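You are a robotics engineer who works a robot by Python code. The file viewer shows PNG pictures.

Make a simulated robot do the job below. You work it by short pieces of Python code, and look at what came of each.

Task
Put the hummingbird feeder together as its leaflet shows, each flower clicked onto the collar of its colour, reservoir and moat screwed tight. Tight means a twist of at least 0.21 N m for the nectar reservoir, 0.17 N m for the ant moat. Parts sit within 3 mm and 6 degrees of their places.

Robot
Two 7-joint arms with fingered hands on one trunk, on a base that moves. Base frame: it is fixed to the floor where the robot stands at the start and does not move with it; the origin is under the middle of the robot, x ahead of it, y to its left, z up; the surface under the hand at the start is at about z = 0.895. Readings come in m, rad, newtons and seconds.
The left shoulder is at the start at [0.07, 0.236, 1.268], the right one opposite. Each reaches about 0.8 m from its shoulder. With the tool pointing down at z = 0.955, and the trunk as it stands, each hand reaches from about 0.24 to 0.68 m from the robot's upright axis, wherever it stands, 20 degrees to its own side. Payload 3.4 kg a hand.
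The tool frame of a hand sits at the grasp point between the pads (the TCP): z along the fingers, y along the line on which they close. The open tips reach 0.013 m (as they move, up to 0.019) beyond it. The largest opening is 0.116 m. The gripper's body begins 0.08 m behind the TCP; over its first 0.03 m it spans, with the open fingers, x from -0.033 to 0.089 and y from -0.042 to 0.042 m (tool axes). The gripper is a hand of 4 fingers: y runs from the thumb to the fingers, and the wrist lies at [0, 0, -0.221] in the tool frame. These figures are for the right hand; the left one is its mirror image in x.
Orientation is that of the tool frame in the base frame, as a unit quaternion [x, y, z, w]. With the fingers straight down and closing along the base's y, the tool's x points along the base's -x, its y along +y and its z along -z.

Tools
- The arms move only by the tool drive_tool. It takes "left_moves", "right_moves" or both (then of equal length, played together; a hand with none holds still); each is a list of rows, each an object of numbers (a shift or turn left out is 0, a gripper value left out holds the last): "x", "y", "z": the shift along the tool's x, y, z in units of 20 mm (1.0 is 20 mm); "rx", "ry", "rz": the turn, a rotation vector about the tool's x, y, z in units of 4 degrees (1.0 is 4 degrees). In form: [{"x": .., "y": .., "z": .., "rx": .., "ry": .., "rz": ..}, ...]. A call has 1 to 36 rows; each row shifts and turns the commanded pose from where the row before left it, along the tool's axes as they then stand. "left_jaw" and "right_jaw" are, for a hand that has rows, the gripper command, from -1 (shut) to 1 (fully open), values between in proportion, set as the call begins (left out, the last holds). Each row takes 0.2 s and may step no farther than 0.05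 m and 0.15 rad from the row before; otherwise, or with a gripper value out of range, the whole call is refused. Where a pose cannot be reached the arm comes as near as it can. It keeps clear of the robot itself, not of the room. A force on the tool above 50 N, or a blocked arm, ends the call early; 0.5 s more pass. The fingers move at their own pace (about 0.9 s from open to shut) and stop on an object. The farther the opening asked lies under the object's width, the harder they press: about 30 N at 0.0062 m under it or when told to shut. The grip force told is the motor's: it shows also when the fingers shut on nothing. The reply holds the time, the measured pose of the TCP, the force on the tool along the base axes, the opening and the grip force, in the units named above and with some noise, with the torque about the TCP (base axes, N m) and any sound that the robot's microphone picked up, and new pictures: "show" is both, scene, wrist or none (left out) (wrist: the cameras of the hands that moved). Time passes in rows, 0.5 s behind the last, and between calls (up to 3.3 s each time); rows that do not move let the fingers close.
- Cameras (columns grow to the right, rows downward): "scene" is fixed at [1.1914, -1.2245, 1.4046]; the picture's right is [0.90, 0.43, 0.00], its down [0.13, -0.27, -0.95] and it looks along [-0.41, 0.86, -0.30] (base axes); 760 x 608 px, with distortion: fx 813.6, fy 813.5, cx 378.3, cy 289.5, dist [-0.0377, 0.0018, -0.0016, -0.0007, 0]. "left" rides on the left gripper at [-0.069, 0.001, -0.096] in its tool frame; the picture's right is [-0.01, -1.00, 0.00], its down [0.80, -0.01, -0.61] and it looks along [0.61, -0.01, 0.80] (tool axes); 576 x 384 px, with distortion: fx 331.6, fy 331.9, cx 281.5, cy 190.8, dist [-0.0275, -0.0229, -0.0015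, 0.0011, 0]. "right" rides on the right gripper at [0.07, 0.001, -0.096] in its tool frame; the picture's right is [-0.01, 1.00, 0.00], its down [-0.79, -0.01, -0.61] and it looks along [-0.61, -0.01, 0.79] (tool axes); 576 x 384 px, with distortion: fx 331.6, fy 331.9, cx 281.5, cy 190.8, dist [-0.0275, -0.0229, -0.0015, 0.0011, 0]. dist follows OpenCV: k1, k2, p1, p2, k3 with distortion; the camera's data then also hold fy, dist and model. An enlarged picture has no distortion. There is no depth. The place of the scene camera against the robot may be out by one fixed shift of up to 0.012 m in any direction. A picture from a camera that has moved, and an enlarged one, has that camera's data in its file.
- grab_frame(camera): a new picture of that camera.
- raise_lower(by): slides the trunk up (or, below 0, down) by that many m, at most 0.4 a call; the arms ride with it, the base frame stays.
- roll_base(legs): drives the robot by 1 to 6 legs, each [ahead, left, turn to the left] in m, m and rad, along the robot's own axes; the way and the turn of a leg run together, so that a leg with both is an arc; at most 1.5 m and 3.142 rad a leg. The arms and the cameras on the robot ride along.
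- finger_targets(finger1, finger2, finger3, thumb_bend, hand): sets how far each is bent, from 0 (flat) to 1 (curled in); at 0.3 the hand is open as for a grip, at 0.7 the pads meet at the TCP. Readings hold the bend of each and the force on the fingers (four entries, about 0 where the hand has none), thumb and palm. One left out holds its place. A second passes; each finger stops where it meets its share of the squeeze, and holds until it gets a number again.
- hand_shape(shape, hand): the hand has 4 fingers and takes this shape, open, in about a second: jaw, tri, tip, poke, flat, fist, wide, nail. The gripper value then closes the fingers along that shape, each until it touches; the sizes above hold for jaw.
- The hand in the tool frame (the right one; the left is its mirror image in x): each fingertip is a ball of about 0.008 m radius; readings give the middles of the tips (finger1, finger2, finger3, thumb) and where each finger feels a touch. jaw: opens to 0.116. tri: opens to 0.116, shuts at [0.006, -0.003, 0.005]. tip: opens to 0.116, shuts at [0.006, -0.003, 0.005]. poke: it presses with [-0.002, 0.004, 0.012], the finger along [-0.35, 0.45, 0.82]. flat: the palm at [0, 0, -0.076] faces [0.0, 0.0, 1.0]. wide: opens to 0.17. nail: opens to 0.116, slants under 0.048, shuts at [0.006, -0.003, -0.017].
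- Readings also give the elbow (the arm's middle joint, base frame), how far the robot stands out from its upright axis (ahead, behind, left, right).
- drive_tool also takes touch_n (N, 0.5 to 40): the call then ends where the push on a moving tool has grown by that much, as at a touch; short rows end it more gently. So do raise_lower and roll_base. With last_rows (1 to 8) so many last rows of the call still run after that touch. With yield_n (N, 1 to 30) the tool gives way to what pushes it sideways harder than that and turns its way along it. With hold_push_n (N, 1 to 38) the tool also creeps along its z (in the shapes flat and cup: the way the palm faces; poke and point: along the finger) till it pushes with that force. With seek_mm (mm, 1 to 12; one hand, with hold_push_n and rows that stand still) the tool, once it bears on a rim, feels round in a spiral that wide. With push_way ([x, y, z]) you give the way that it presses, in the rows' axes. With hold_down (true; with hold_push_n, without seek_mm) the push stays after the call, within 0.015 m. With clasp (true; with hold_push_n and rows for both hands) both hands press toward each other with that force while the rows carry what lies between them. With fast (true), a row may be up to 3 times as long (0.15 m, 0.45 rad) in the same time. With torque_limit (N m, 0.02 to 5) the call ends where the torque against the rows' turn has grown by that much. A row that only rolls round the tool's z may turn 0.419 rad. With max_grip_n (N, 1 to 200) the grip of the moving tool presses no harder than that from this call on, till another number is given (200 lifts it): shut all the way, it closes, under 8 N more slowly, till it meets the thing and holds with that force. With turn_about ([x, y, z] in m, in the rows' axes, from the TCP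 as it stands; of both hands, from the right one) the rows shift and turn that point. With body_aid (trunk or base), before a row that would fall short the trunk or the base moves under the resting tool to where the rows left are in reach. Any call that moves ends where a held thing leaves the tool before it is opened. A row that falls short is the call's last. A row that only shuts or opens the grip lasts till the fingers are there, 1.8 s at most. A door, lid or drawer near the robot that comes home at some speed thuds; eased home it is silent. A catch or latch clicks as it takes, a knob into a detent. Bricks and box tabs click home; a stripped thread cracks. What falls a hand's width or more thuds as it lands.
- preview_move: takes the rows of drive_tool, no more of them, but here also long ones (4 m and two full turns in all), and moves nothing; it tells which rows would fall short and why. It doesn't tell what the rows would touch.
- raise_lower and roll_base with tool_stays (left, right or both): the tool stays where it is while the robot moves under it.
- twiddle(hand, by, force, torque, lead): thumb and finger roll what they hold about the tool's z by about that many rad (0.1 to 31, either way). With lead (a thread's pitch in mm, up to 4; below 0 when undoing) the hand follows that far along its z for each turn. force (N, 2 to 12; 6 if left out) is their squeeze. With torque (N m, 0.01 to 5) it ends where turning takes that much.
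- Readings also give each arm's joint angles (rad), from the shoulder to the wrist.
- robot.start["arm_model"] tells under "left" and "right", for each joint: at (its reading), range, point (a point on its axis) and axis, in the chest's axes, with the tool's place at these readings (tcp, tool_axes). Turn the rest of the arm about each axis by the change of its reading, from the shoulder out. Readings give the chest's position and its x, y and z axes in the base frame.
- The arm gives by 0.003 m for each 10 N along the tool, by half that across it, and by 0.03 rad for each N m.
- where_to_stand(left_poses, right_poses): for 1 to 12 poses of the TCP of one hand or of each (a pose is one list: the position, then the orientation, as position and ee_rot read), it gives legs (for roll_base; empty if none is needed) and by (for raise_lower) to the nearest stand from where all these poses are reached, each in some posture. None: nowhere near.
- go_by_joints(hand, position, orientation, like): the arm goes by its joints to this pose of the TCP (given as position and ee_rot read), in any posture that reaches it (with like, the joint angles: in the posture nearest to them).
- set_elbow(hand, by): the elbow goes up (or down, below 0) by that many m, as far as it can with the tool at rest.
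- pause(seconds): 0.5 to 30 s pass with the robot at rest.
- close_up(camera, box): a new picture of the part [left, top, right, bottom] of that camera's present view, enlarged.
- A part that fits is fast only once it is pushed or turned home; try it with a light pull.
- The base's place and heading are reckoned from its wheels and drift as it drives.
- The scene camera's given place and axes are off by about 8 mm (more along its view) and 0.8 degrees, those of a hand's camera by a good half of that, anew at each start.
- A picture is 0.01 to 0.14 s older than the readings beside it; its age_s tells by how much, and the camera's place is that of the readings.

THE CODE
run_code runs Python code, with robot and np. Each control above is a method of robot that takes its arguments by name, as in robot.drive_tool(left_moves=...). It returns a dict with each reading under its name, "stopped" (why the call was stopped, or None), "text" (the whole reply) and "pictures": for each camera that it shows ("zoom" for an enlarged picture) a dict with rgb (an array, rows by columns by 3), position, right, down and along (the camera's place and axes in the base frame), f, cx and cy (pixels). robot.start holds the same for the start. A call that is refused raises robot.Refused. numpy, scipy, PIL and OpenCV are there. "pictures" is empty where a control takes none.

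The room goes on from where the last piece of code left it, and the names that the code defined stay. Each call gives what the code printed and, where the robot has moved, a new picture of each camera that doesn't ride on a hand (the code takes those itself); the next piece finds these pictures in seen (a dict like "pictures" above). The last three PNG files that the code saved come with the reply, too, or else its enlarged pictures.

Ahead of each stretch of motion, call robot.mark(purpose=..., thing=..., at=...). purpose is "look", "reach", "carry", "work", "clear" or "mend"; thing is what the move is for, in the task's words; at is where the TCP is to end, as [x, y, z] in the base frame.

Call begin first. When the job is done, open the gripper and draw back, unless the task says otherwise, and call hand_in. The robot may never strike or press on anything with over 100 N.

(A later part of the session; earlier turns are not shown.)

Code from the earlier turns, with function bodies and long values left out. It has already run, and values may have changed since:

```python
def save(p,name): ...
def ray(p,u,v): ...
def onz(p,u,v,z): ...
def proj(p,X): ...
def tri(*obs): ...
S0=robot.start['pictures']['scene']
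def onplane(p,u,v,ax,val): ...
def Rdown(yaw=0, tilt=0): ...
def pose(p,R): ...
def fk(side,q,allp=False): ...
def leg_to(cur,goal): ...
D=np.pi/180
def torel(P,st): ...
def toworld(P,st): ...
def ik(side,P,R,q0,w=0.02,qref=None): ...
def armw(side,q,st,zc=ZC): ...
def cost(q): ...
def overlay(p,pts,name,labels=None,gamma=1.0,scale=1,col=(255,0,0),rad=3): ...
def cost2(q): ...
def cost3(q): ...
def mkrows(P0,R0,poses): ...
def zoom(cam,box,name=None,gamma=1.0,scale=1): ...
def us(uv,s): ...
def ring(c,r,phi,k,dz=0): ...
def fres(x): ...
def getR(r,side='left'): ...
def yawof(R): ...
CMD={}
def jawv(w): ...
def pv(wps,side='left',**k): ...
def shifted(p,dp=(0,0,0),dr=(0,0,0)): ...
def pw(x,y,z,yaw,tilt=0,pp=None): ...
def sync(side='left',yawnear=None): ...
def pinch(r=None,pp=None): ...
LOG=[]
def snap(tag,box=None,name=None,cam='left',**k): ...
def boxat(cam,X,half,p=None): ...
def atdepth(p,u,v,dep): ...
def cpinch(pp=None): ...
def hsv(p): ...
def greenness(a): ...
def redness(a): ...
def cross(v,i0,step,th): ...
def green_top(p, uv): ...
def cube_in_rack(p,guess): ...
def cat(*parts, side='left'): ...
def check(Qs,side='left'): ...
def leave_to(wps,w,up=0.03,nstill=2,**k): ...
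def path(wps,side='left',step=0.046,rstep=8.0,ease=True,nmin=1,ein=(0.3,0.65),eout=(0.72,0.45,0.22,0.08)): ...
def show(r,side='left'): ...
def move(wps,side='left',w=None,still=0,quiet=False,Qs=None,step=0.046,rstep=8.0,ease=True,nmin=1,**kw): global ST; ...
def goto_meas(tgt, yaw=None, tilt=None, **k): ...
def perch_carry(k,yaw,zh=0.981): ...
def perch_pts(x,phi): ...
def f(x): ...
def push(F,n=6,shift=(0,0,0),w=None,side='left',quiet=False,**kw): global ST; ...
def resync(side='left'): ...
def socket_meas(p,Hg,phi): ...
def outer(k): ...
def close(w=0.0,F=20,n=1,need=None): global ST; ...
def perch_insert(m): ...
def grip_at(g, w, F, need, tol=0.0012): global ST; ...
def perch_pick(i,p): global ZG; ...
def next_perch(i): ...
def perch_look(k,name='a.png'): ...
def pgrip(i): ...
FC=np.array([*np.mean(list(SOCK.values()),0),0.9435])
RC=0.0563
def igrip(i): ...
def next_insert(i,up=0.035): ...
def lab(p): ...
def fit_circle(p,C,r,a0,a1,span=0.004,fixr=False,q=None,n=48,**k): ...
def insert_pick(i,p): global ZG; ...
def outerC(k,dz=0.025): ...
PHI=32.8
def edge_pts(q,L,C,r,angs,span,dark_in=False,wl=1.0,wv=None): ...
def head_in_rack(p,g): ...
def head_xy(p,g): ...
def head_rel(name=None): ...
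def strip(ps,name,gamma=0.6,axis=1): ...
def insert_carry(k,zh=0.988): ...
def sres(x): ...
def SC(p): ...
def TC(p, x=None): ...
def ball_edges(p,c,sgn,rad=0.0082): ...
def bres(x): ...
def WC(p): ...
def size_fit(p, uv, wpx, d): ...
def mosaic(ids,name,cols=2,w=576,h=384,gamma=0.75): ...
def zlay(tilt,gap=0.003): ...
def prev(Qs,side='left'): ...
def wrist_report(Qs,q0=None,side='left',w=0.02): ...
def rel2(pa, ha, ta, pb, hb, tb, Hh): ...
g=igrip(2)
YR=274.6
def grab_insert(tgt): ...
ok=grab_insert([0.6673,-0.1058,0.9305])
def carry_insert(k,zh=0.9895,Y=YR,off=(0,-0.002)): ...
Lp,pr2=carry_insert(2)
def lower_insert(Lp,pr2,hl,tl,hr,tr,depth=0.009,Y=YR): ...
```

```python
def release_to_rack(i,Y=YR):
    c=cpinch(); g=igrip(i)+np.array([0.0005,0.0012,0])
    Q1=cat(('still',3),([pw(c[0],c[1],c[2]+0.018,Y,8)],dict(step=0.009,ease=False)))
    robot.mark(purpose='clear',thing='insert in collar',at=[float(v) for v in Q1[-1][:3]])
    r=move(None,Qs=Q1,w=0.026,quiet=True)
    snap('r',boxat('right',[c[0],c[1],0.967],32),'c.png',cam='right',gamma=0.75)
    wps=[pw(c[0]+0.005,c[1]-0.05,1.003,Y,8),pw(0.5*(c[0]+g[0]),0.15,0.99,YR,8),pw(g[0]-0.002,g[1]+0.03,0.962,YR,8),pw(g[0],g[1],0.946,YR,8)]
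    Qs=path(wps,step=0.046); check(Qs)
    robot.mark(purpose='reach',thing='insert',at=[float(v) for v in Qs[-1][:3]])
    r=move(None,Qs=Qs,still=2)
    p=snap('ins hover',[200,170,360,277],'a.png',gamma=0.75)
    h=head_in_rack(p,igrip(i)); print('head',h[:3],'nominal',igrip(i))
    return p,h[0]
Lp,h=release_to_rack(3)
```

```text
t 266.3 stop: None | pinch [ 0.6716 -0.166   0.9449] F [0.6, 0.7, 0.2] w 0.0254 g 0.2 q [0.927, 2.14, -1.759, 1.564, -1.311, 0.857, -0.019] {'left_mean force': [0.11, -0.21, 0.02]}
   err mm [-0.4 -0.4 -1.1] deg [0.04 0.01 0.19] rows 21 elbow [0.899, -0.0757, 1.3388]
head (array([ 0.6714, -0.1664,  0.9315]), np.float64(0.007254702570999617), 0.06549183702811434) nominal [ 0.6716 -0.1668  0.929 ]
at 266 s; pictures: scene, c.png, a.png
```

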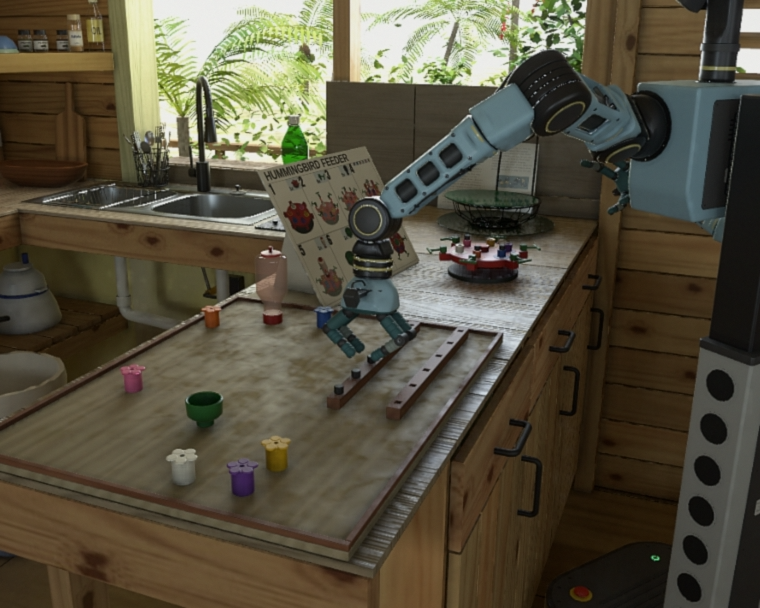

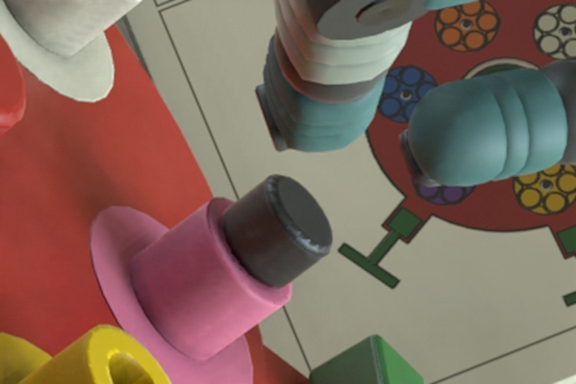

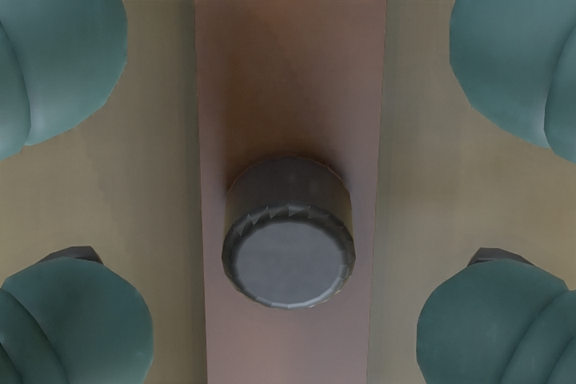

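```python
ok=grab_insert([h[0],h[1]+0.001,0.9297]); print(ok)
p=snap('ins grip',[220,210,340,290],'c.png',gamma=0.75)
if ok: Lp,pr2=carry_insert(1,off=(-0.001,-0.002))
```

```text
t 267.3 stop: None | pinch [ 0.6714 -0.1655  0.9318] F [0.5, 0.1, 0.4] w 0.0254 g 0.0 q [0.929, 2.107, -1.792, 1.546, -1.309, 0.82, -0.01] {}
   err mm [-0.4 -0.6  1. ] deg [0.04 0.01 0.19] rows 4 elbow [0.8949, -0.0748, 1.3317]
t 268.8 stop: None | pinch [ 0.6713 -0.1654  0.9317] F [0.2, 0.4, 0.3] w 0.0025 g 0.8 q [0.929, 2.107, -1.792, 1.546, -1.309, 0.82, -0.01] {'left_mean force': [0.17, 0.06, 0.16]}
   tips [[-0.0185, 0.0073, -0.0182], [0.0192, 0.0137, -0.0161], [0.0184, -0.0139, -0.0168], [-0.0189, -0.0066, -0.0173]] [0.0, 1.0, 1.0, 0.0, 0.1, 0.0]
gap 0.0276
True
28
t 275.8 stop: None | pinch [0.6261 0.5349 0.9901] F [0.9, -0.1, -0.1] w 0.0017 g 0.8 q [1.19, 0.405, -1.248, 1.372, -1.957, 1.794, 1.531] {'left_mean force': [-0.04, 0.24, -0.16]}
   err mm [-0.7  0.7  0.6] deg [-0.04  0.09  0.19] rows 31 elbow [0.6941, 0.2454, 1.1811]
[[-0.0185, 0.0073, -0.0182], [0.0192, 0.0137, -0.0161], [0.0193, -0.0131, -0.0173], [-0.0193, -0.0051, -0.0174]] [0.1, 1.0, 1.0, 0.1, 0.0, 0.0]
at 276 s; pictures: scene, c.png, a.png, b.png
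```

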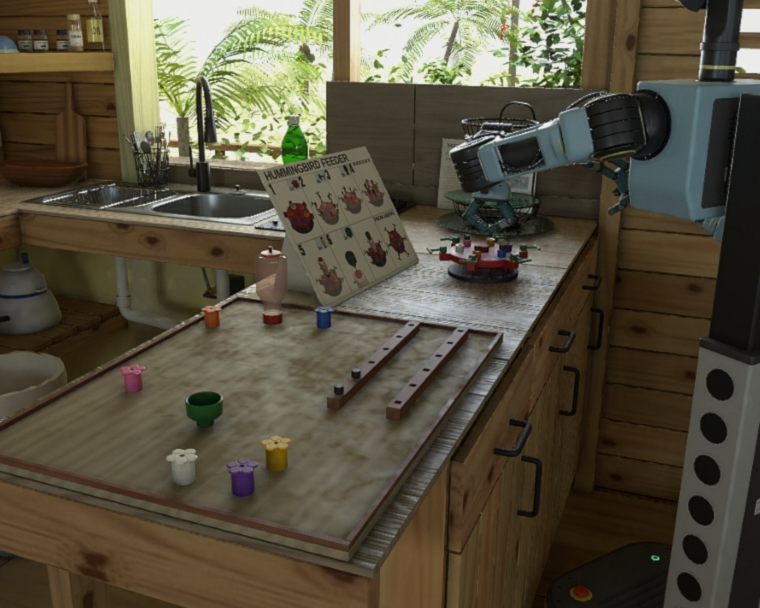

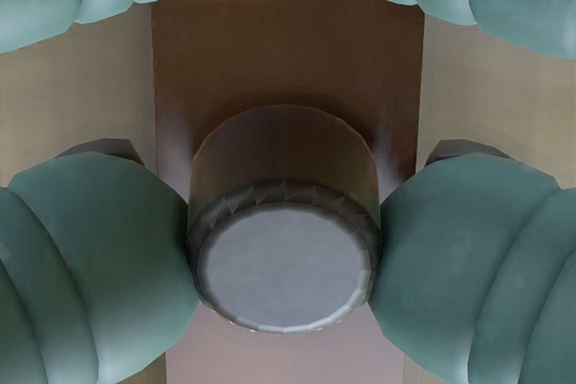

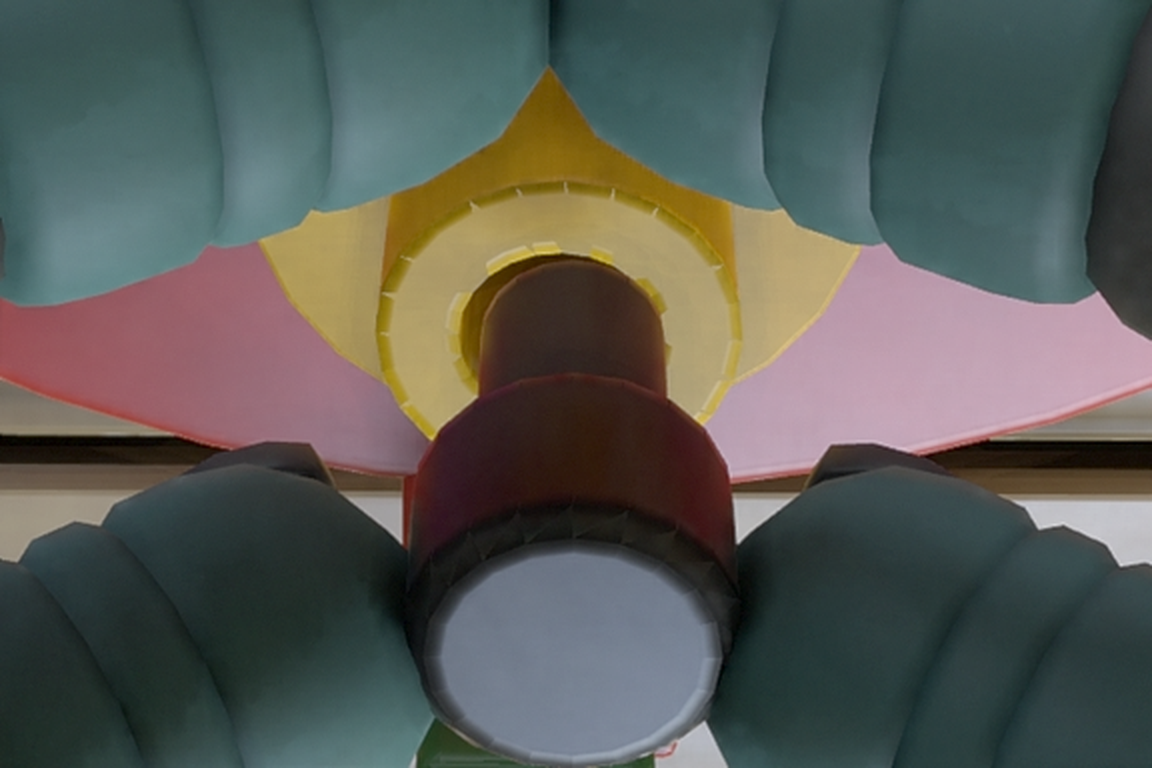

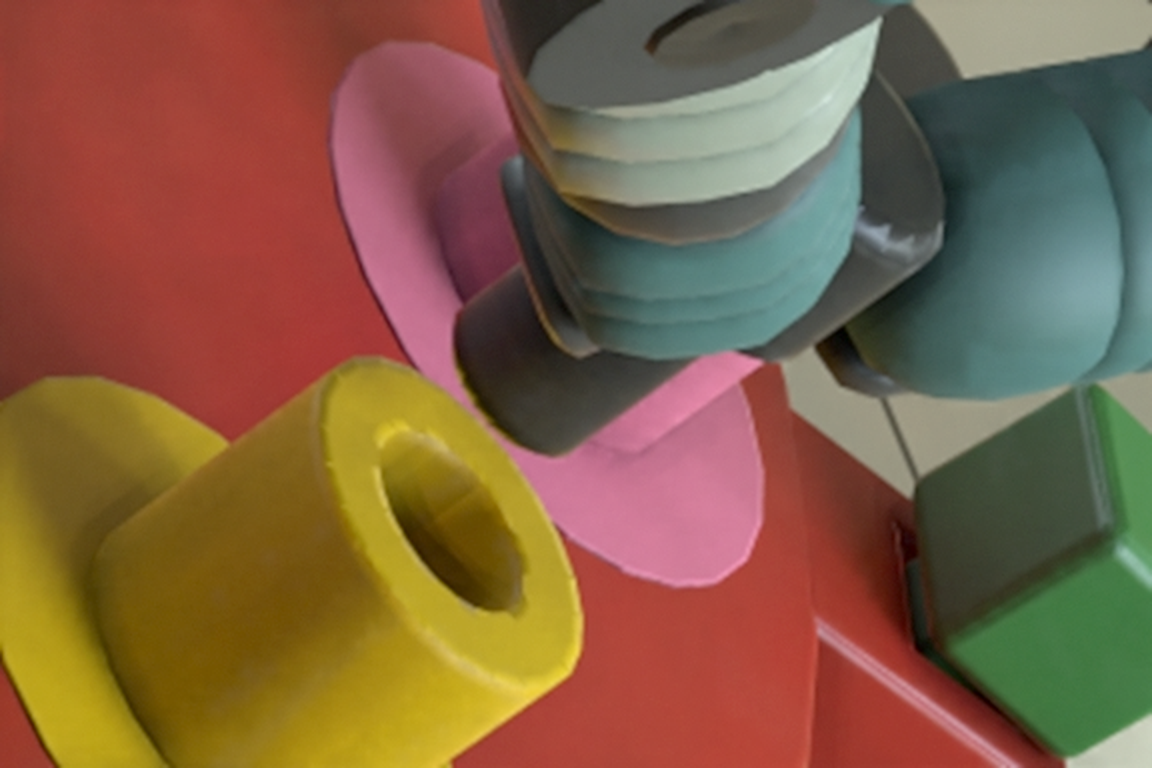

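```python
lower_insert(Lp,pr2,(559,335),(573,334),(451,521),(509,381))
```

```text
hole [0.6265 0.5389 0.96  ] tip-hole [-0.3681 -4.4891  5.9535] tip-pinch [ -0.0141  -0.5204 -24.1191]
t 277.6 stop: None | pinch [0.6246 0.5385 0.9736] F [0.3, -0.3, -0.4] w 0.0017 g 1.1 q [1.175, 0.384, -1.264, 1.332, -1.974, 1.761, 1.517] {}
   err mm [-2.2 -0.5 -1. ] deg [-0.04  0.09  0.19] rows 8 elbow [0.6927, 0.2491, 1.1758]
[0.0, 1.0, 0.9, 0.0, 0.0, 0.0]
at 278 s; pictures: scene, a.png, b.png
```

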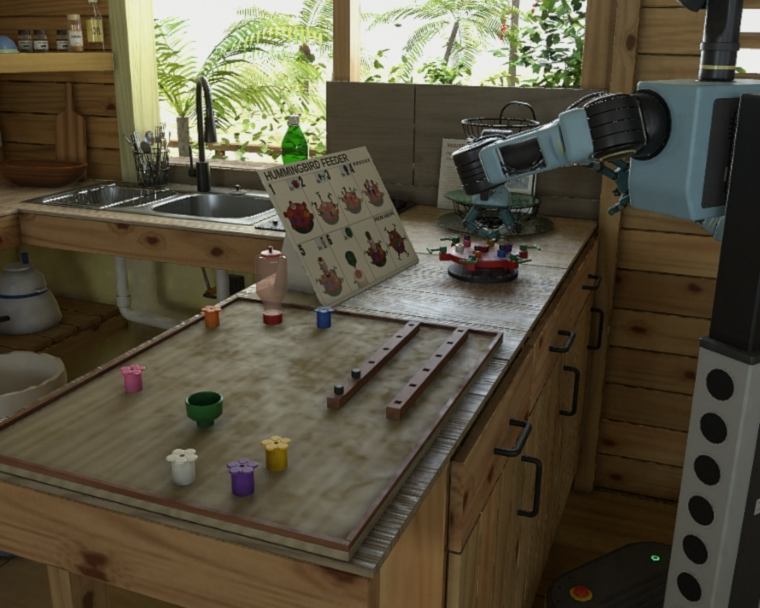

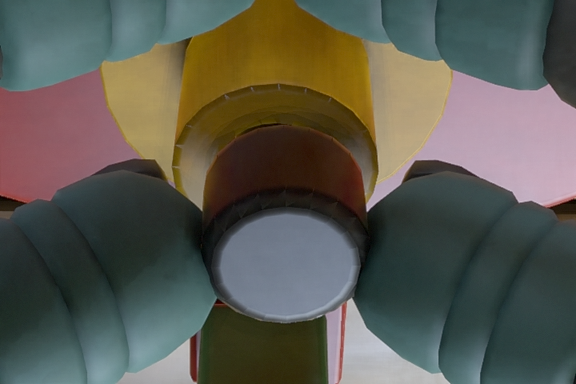

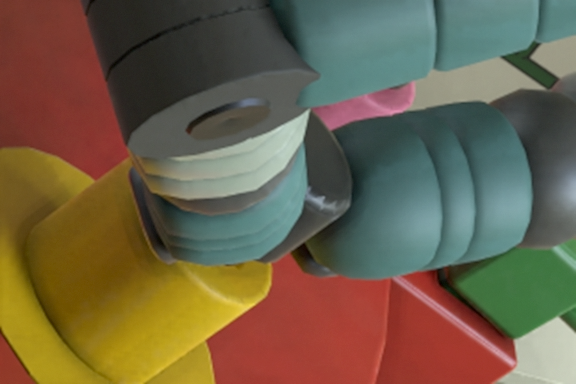

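```python
Lp,h=release_to_rack(4)
import shutil; shutil.copy('c.png','d.png')
assert np.linalg.norm(h[:2]-igrip(4)[:2])<0.003
ok=grab_insert([h[0],h[1]+0.0005,0.9285]); print(ok)
p=snap('ins grip',[220,210,340,290])
if ok: Lp,pr2=carry_insert(0,off=(-0.001,0.0005))
n=len(LOG); mosaic([n-5,n-3],'c.png')
```

```text
t 285.2 stop: None | pinch [ 0.6784 -0.2273  0.9447] F [0.9, 0.1, -0.4] w 0.0256 g 0.0 q [1.1, 2.096, -1.885, 1.297, -1.234, 0.927, -0.264] {'left_mean force': [-0.16, 0.1, -0.31]}
   err mm [ 1.4  0.1 -1.3] deg [0.04 0.01 0.19] rows 23 elbow [0.9014, -0.0862, 1.3104]
head (array([ 0.6774, -0.2281,  0.9315]), np.float64(0.007225253311676883), 0.07248794656402202) nominal [ 0.6766 -0.2286  0.929 ]
t 286.1 stop: None | pinch [ 0.6758 -0.2271  0.929 ] F [0.4, 0.2, 0.1] w 0.0256 g 0.0 q [1.145, 2.063, -1.944, 1.262, -1.236, 0.906, -0.267] {}
   err mm [-0.2  0.5 -0.8] deg [0.04 0.01 0.19] rows 4 elbow [0.8972, -0.0839, 1.299]
t 287.7 stop: None | pinch [ 0.676  -0.2271  0.9292] F [0.6, 0.9, 0.0] w 0.004 g 1.2 q [1.145, 2.063, -1.944, 1.262, -1.236, 0.906, -0.267] {'left_mean force': [0.02, 0.03, 0.58]}
   tips [[-0.0195, 0.008, -0.0181], [0.0194, 0.0148, -0.0183], [0.0187, -0.014, -0.0173], [-0.0188, -0.0072, -0.0173]] [0.0, 0.8, 0.6, 0.0, 0.1, 0.0]
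gap 0.0288
True
29
t 294.9 stop: None | pinch [0.6768 0.5093 0.9895] F [-0.2, -0.5, 0.0] w 0.0035 g 1.2 q [1.196, 0.52, -1.33, 1.653, -1.873, 1.78, 1.723] {'left_mean force': [-0.05, 0.11, -0.07]}
   err mm [-0.1 -1.7 -0. ] deg [-0.04  0.09  0.19] rows 32 elbow [0.6848, 0.2136, 1.1822]
[[-0.0195, 0.008, -0.0181], [0.0198, 0.0146, -0.0182], [0.0187, -0.014, -0.0173], [-0.0188, -0.0072, -0.0173]] [0.0, 0.5, 0.4, 0.0, 0.1, 0.1]
at 295 s; pictures: scene, a.png, b.png, c.png
```

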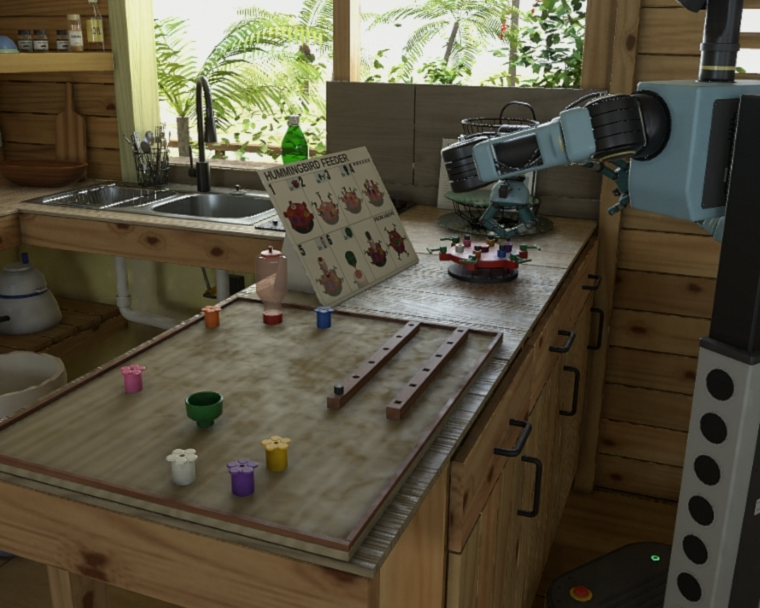

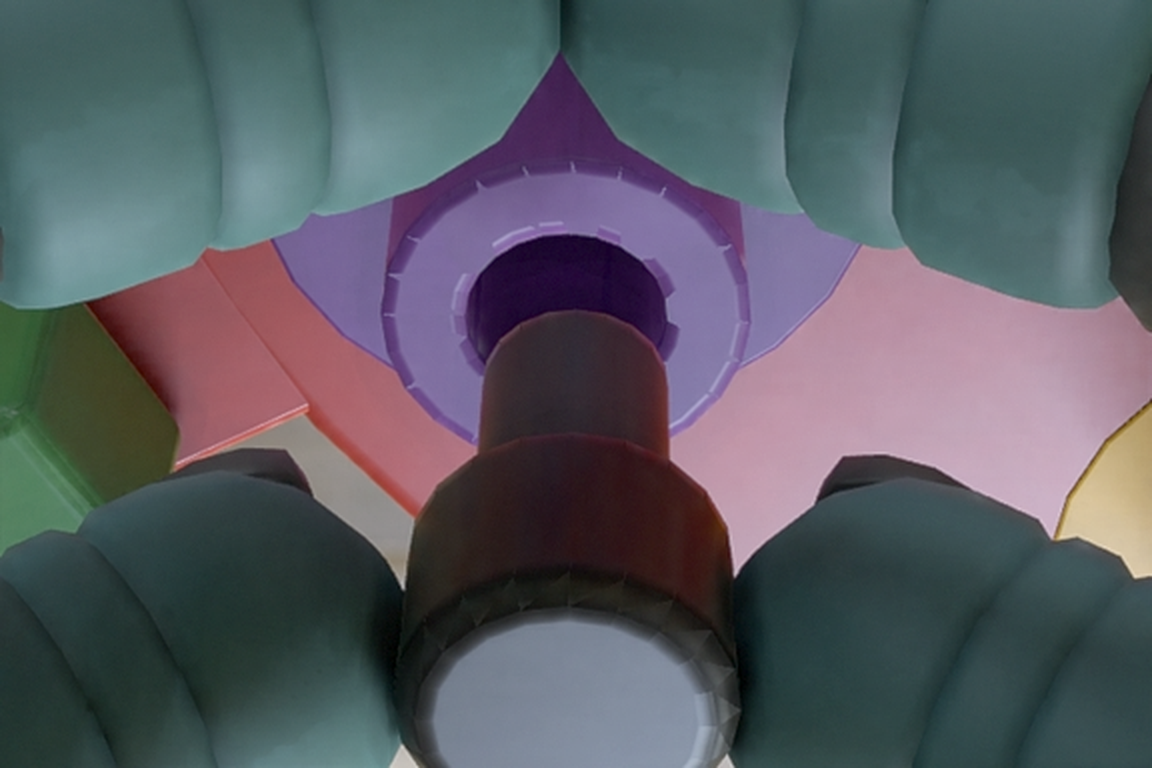

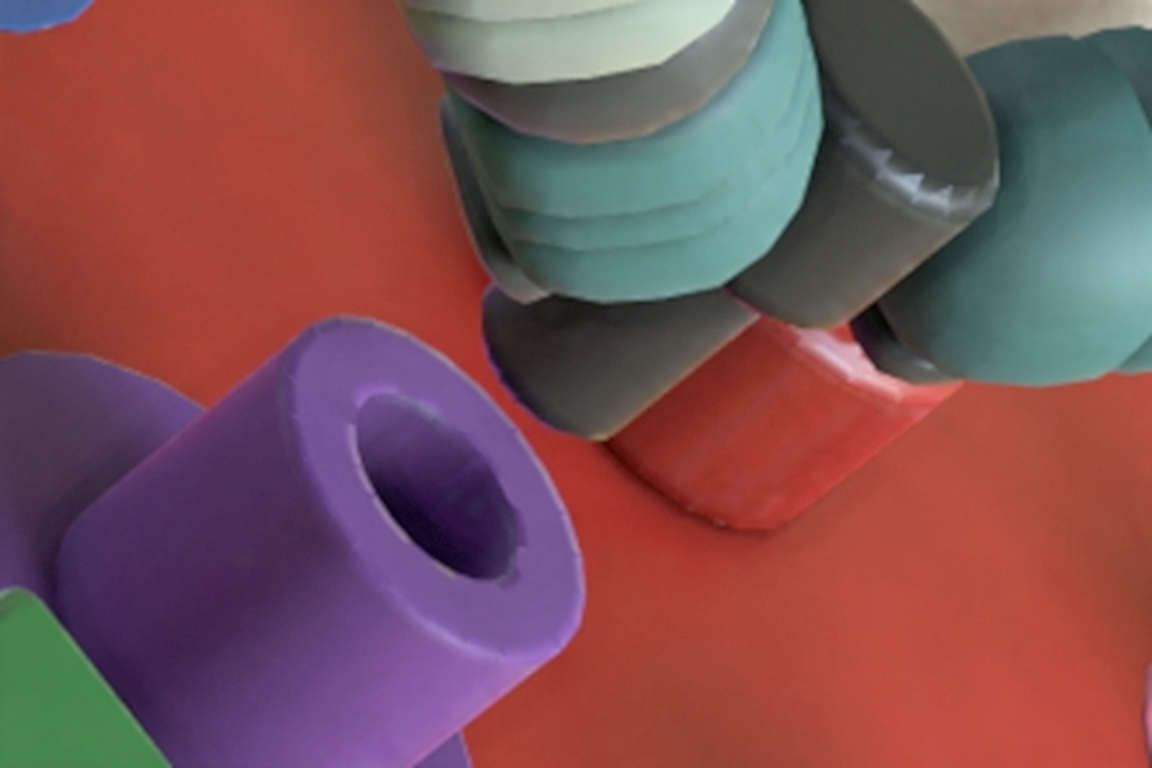

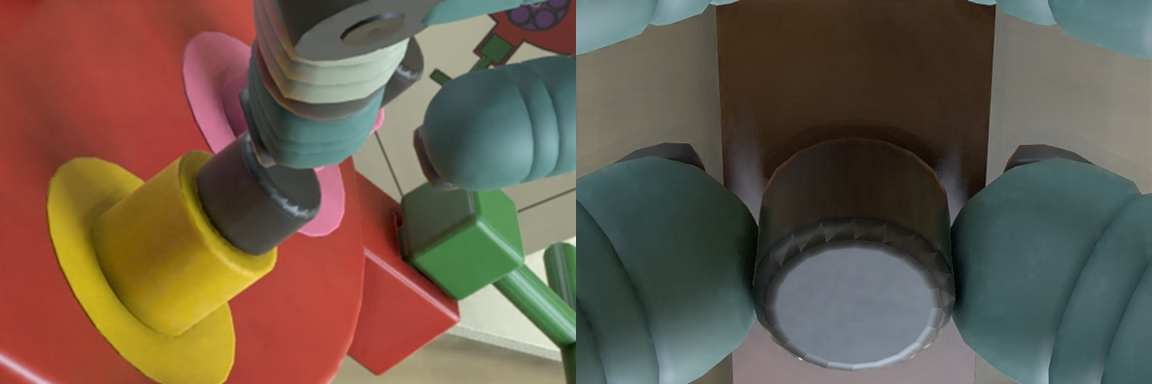

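```python
lower_insert(Lp,pr2,(567,317),(575,384),(438,486),(549,357))
```

```text
hole [0.6769 0.5116 0.96  ] tip-hole [-0.2602 -1.8138  8.1619] tip-pinch [ -0.1982   0.5025 -21.3107]
t 296.5 stop: None | pinch [0.6783 0.512  0.9732] F [-0.7, 0.4, -0.4] w 0.0035 g 1.2 q [1.175, 0.511, -1.349, 1.632, -1.897, 1.749, 1.714] {}
   err mm [1.2 0.1 0.8] deg [0.04 0.01 0.19] rows 7 elbow [0.6872, 0.2152, 1.1776]
[0.0, 0.4, 0.4, 0.0, 0.1, 0.0]
at 297 s; pictures: scene, a.png, b.png
```

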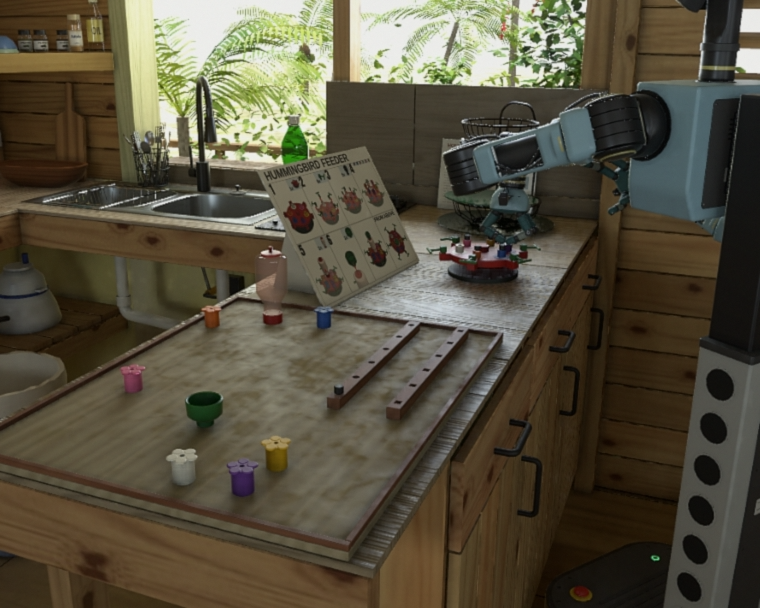

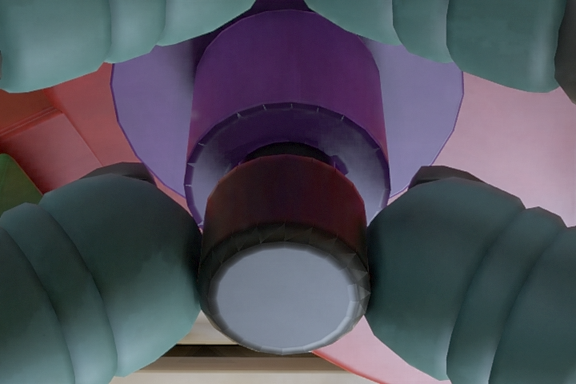

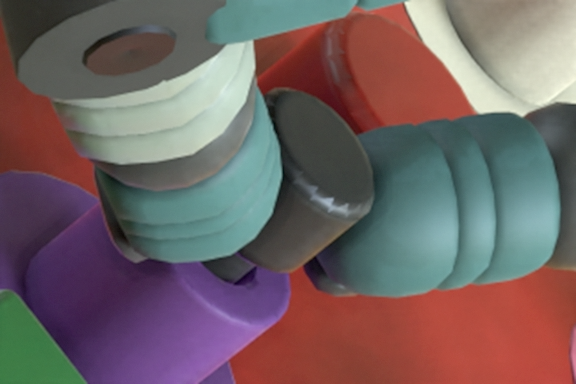

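```python
Lp,h=release_to_rack(5)
assert np.linalg.norm(h[:2]-igrip(5)[:2])<0.003
ok=grab_insert([h[0],h[1]+0.0005,0.9288]); print(ok)
p=snap('ins grip',[220,210,340,290])
if ok: Lp,pr2=carry_insert(3,off=(-0.001,0.001))
n=len(LOG); mosaic([n-5,n-3],'c.png')
```

```text
t 304.4 stop: None | pinch [ 0.6834 -0.2884  0.944 ] F [0.8, 0.0, 0.3] w 0.0265 g 0.0 q [1.368, 1.99, -2.08, 0.902, -1.162, 1.026, -0.539] {'left_mean force': [0.21, 0.23, 0.09]}
   err mm [ 1.2  0.8 -2. ] deg [ 0.04  0.16 -0.06] rows 24 elbow [0.8824, -0.0821, 1.2719]
head (array([ 0.6821, -0.289 ,  0.9315]), np.float64(0.007277689776795533), 0.06232940808104451) nominal [ 0.6816 -0.2904  0.929 ]
t 305.4 stop: None | pinch [ 0.6817 -0.291   0.9301] F [0.0, -0.3, 0.2] w 0.0265 g 0.1 q [1.426, 1.951, -2.176, 0.85, -1.121, 1.0, -0.564] {}
   err mm [ 0.9 -1.6 -0.7] deg [0.13 0.09 0.11] rows 4 elbow [0.8759, -0.0819, 1.2617]
t 307.2 stop: None | pinch [ 0.682  -0.2908  0.9303] F [-0.2, 0.8, 1.1] w 0.002 g 1.0 q [1.426, 1.951, -2.176, 0.85, -1.121, 1.0, -0.564] {'left_mean force': [0.23, 0.27, 0.39]}
   tips [[-0.0188, 0.0073, -0.0171], [0.0195, 0.0134, -0.0167], [0.0195, -0.0142, -0.0175], [-0.018, -0.006, -0.0171]] [0.0, 1.9, 2.1, 0.1, 0.0, 0.1]
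gap 0.0276
True
29
t 314.3 stop: None | pinch [0.5818 0.453  0.989 ] F [-0.7, 0.3, -0.2] w 0.002 g 1.1 q [1.208, 0.679, -1.281, 1.51, -1.88, 1.744, 1.421] {'left_mean force': [-0.13, 0.09, 0.03]}
   err mm [-0.5  2.5 -0.5] deg [-0.04  0.08  0.1 ] rows 32 elbow [0.6807, 0.1704, 1.1931]
[[-0.0188, 0.0073, -0.0171], [0.0195, 0.0134, -0.0167], [0.0193, -0.0141, -0.0173], [-0.018, -0.006, -0.0171]] [0.0, 1.2, 1.1, 0.1, 0.1, 0.0]
at 314 s; pictures: scene, a.png, b.png, c.png
```

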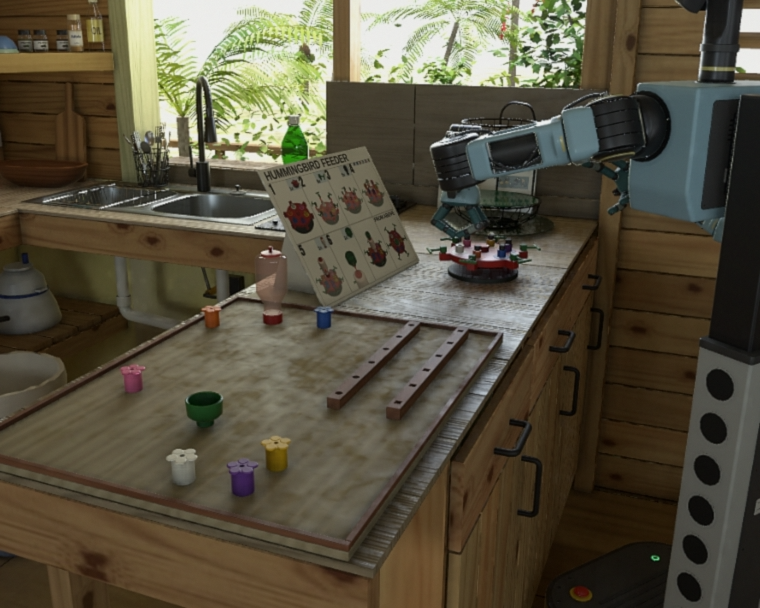

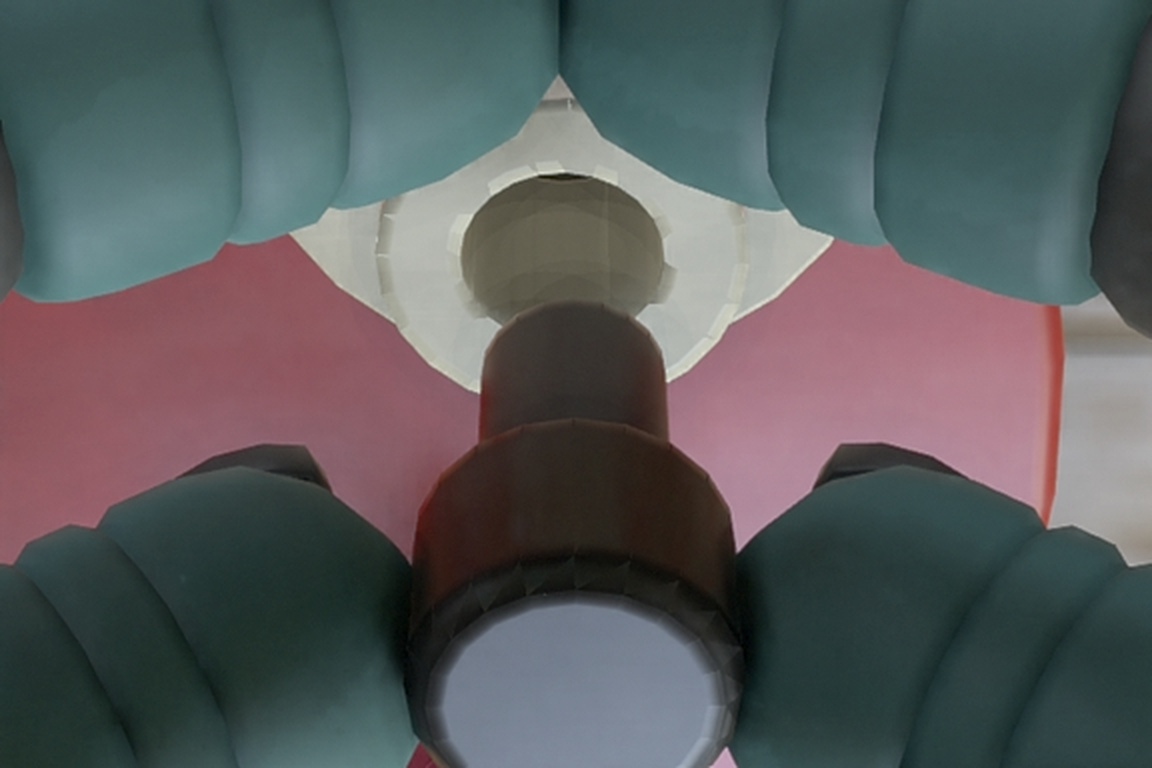

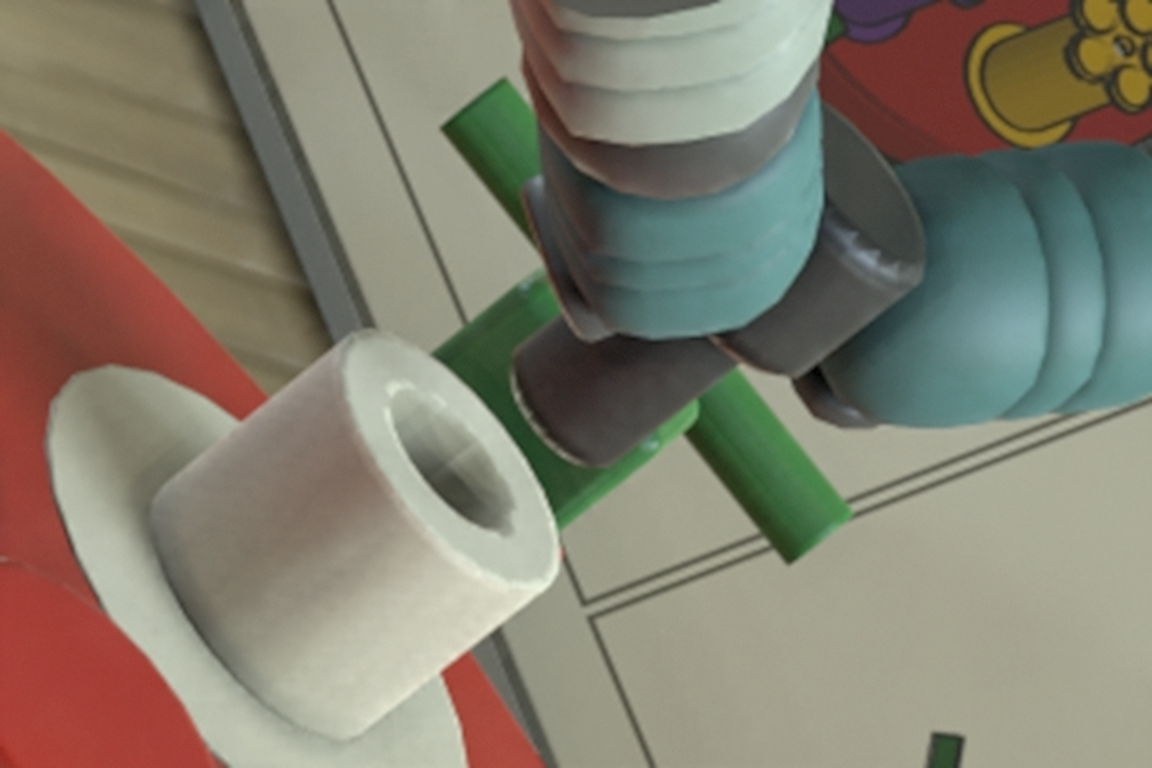

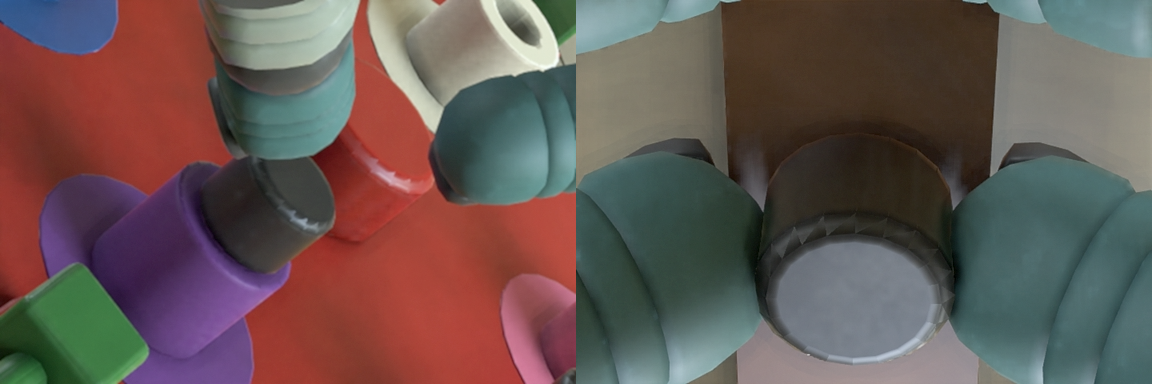

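```python
lower_insert(Lp,pr2,(563,258),(573,375),(451,459),(564,403))
```

```text
hole [0.5824 0.4512 0.96  ] tip-hole [-0.6854  1.511   8.0308] tip-pinch [ -0.0553  -0.2856 -20.9439]
t 316.1 stop: None | pinch [0.5825 0.4514 0.9731] F [1.3, 0.2, -0.5] w 0.0019 g 1.1 q [1.183, 0.677, -1.293, 1.496, -1.897, 1.71, 1.41] {}
   err mm [-0.2  1.2  0.6] deg [0.04 0.   0.03] rows 7 elbow [0.6814, 0.1702, 1.1835]
[0.1, 1.4, 0.9, 0.0, 0.0, 0.0]
at 316 s; pictures: scene, a.png, b.png
```

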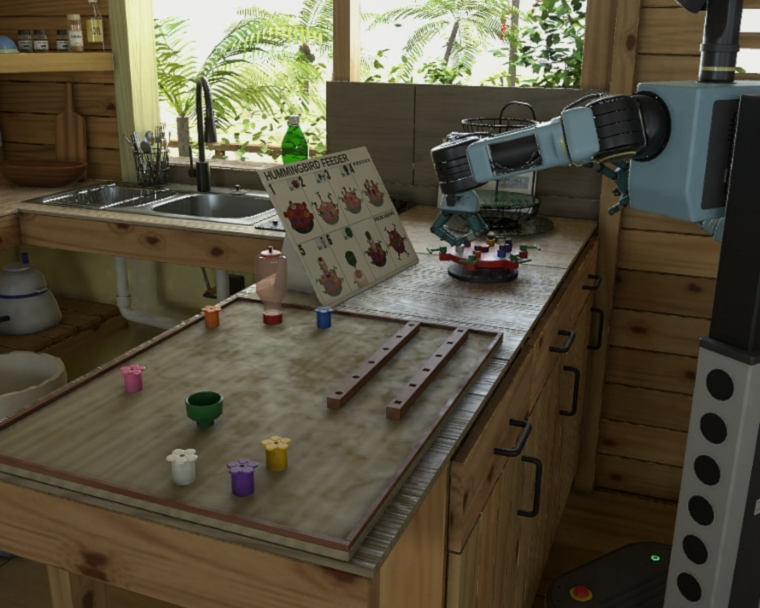

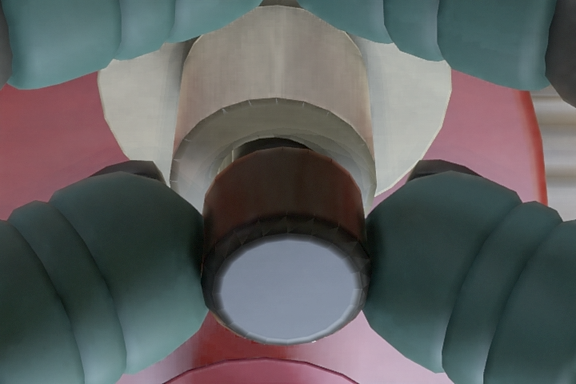

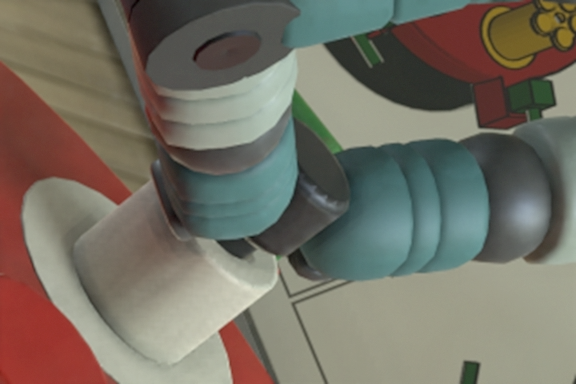

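```python
p=snap('leaflet',[250,140,430,310],'a.png',cam='scene',scale=2)
p=snap('tray',[90,230,350,510],'b.png',cam='scene',scale=1)
```

```text
at 316 s; pictures: a.png, b.png
```

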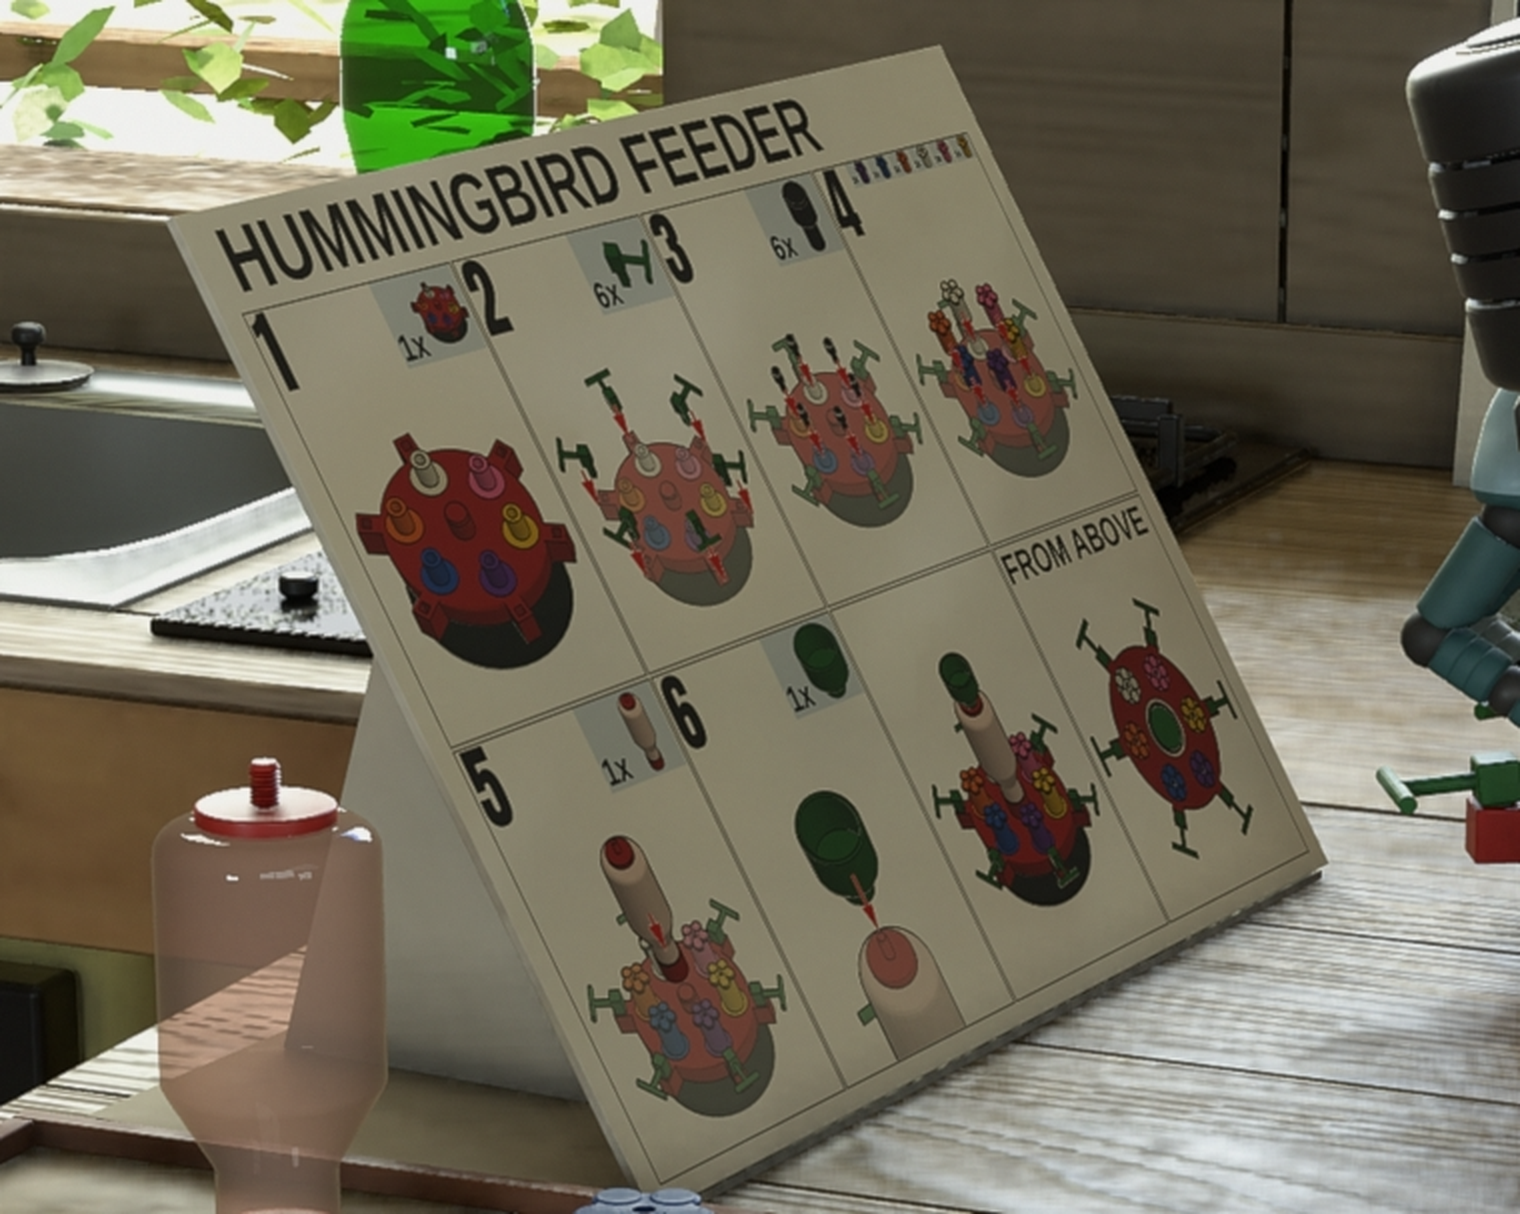

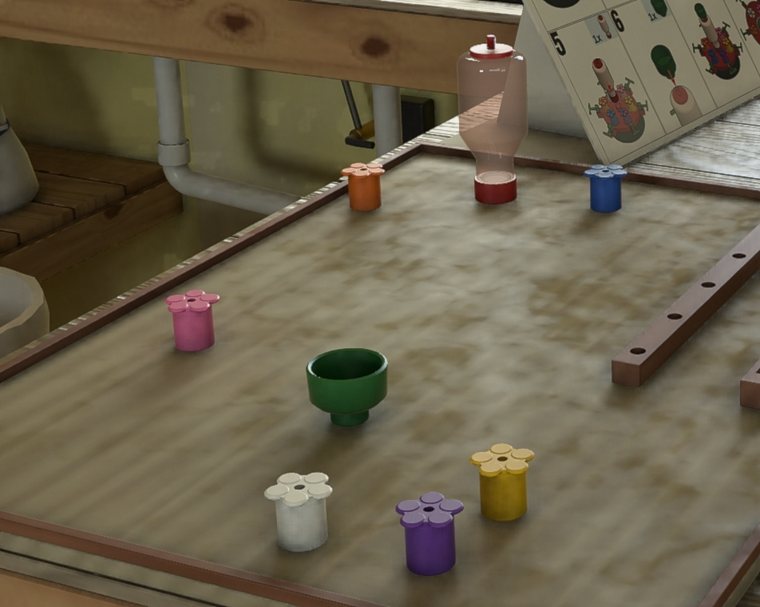

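```python
Sp=SC(LOG[-1])
rough={n:onz(Sp,*uv,0.905) for n,uv in dict(blue=(606,206),orange=(365,204),pink=(194,342),white=(302,538),purple=(430,562),yellow=(503,509),moat=(350,417),res=(495,196)).items()}
for n,v in rough.items(): print(n,v)
ids=[]
for n in ['blue','orange','pink','white','purple','yellow']:
    p=snap(n,boxat('scene',rough[n]+[0,0,0.016],30,SC(S0)),cam='scene'); ids.append(len(LOG)-1)
mosaic(ids,'a.png',cols=3,w=507,h=405,gamma=0.9); FLID=dict(zip(['blue','orange','pink','white','purple','yellow'],ids))
p=snap('r',None,'b.png',cam='right')
```

```text
blue [ 0.4959 -0.0122  0.905 ]
orange [ 0.3086 -0.0993  0.905 ]
pink [ 0.3742 -0.3801  0.905 ]
white [ 0.6115 -0.5542  0.905 ]
purple [ 0.6904 -0.543   0.905 ]
yellow [ 0.695  -0.4775  0.905 ]
moat [ 0.5438 -0.4237  0.905 ]
res [ 0.3972 -0.0332  0.905 ]
at 316 s; pictures: a.png, b.png
```

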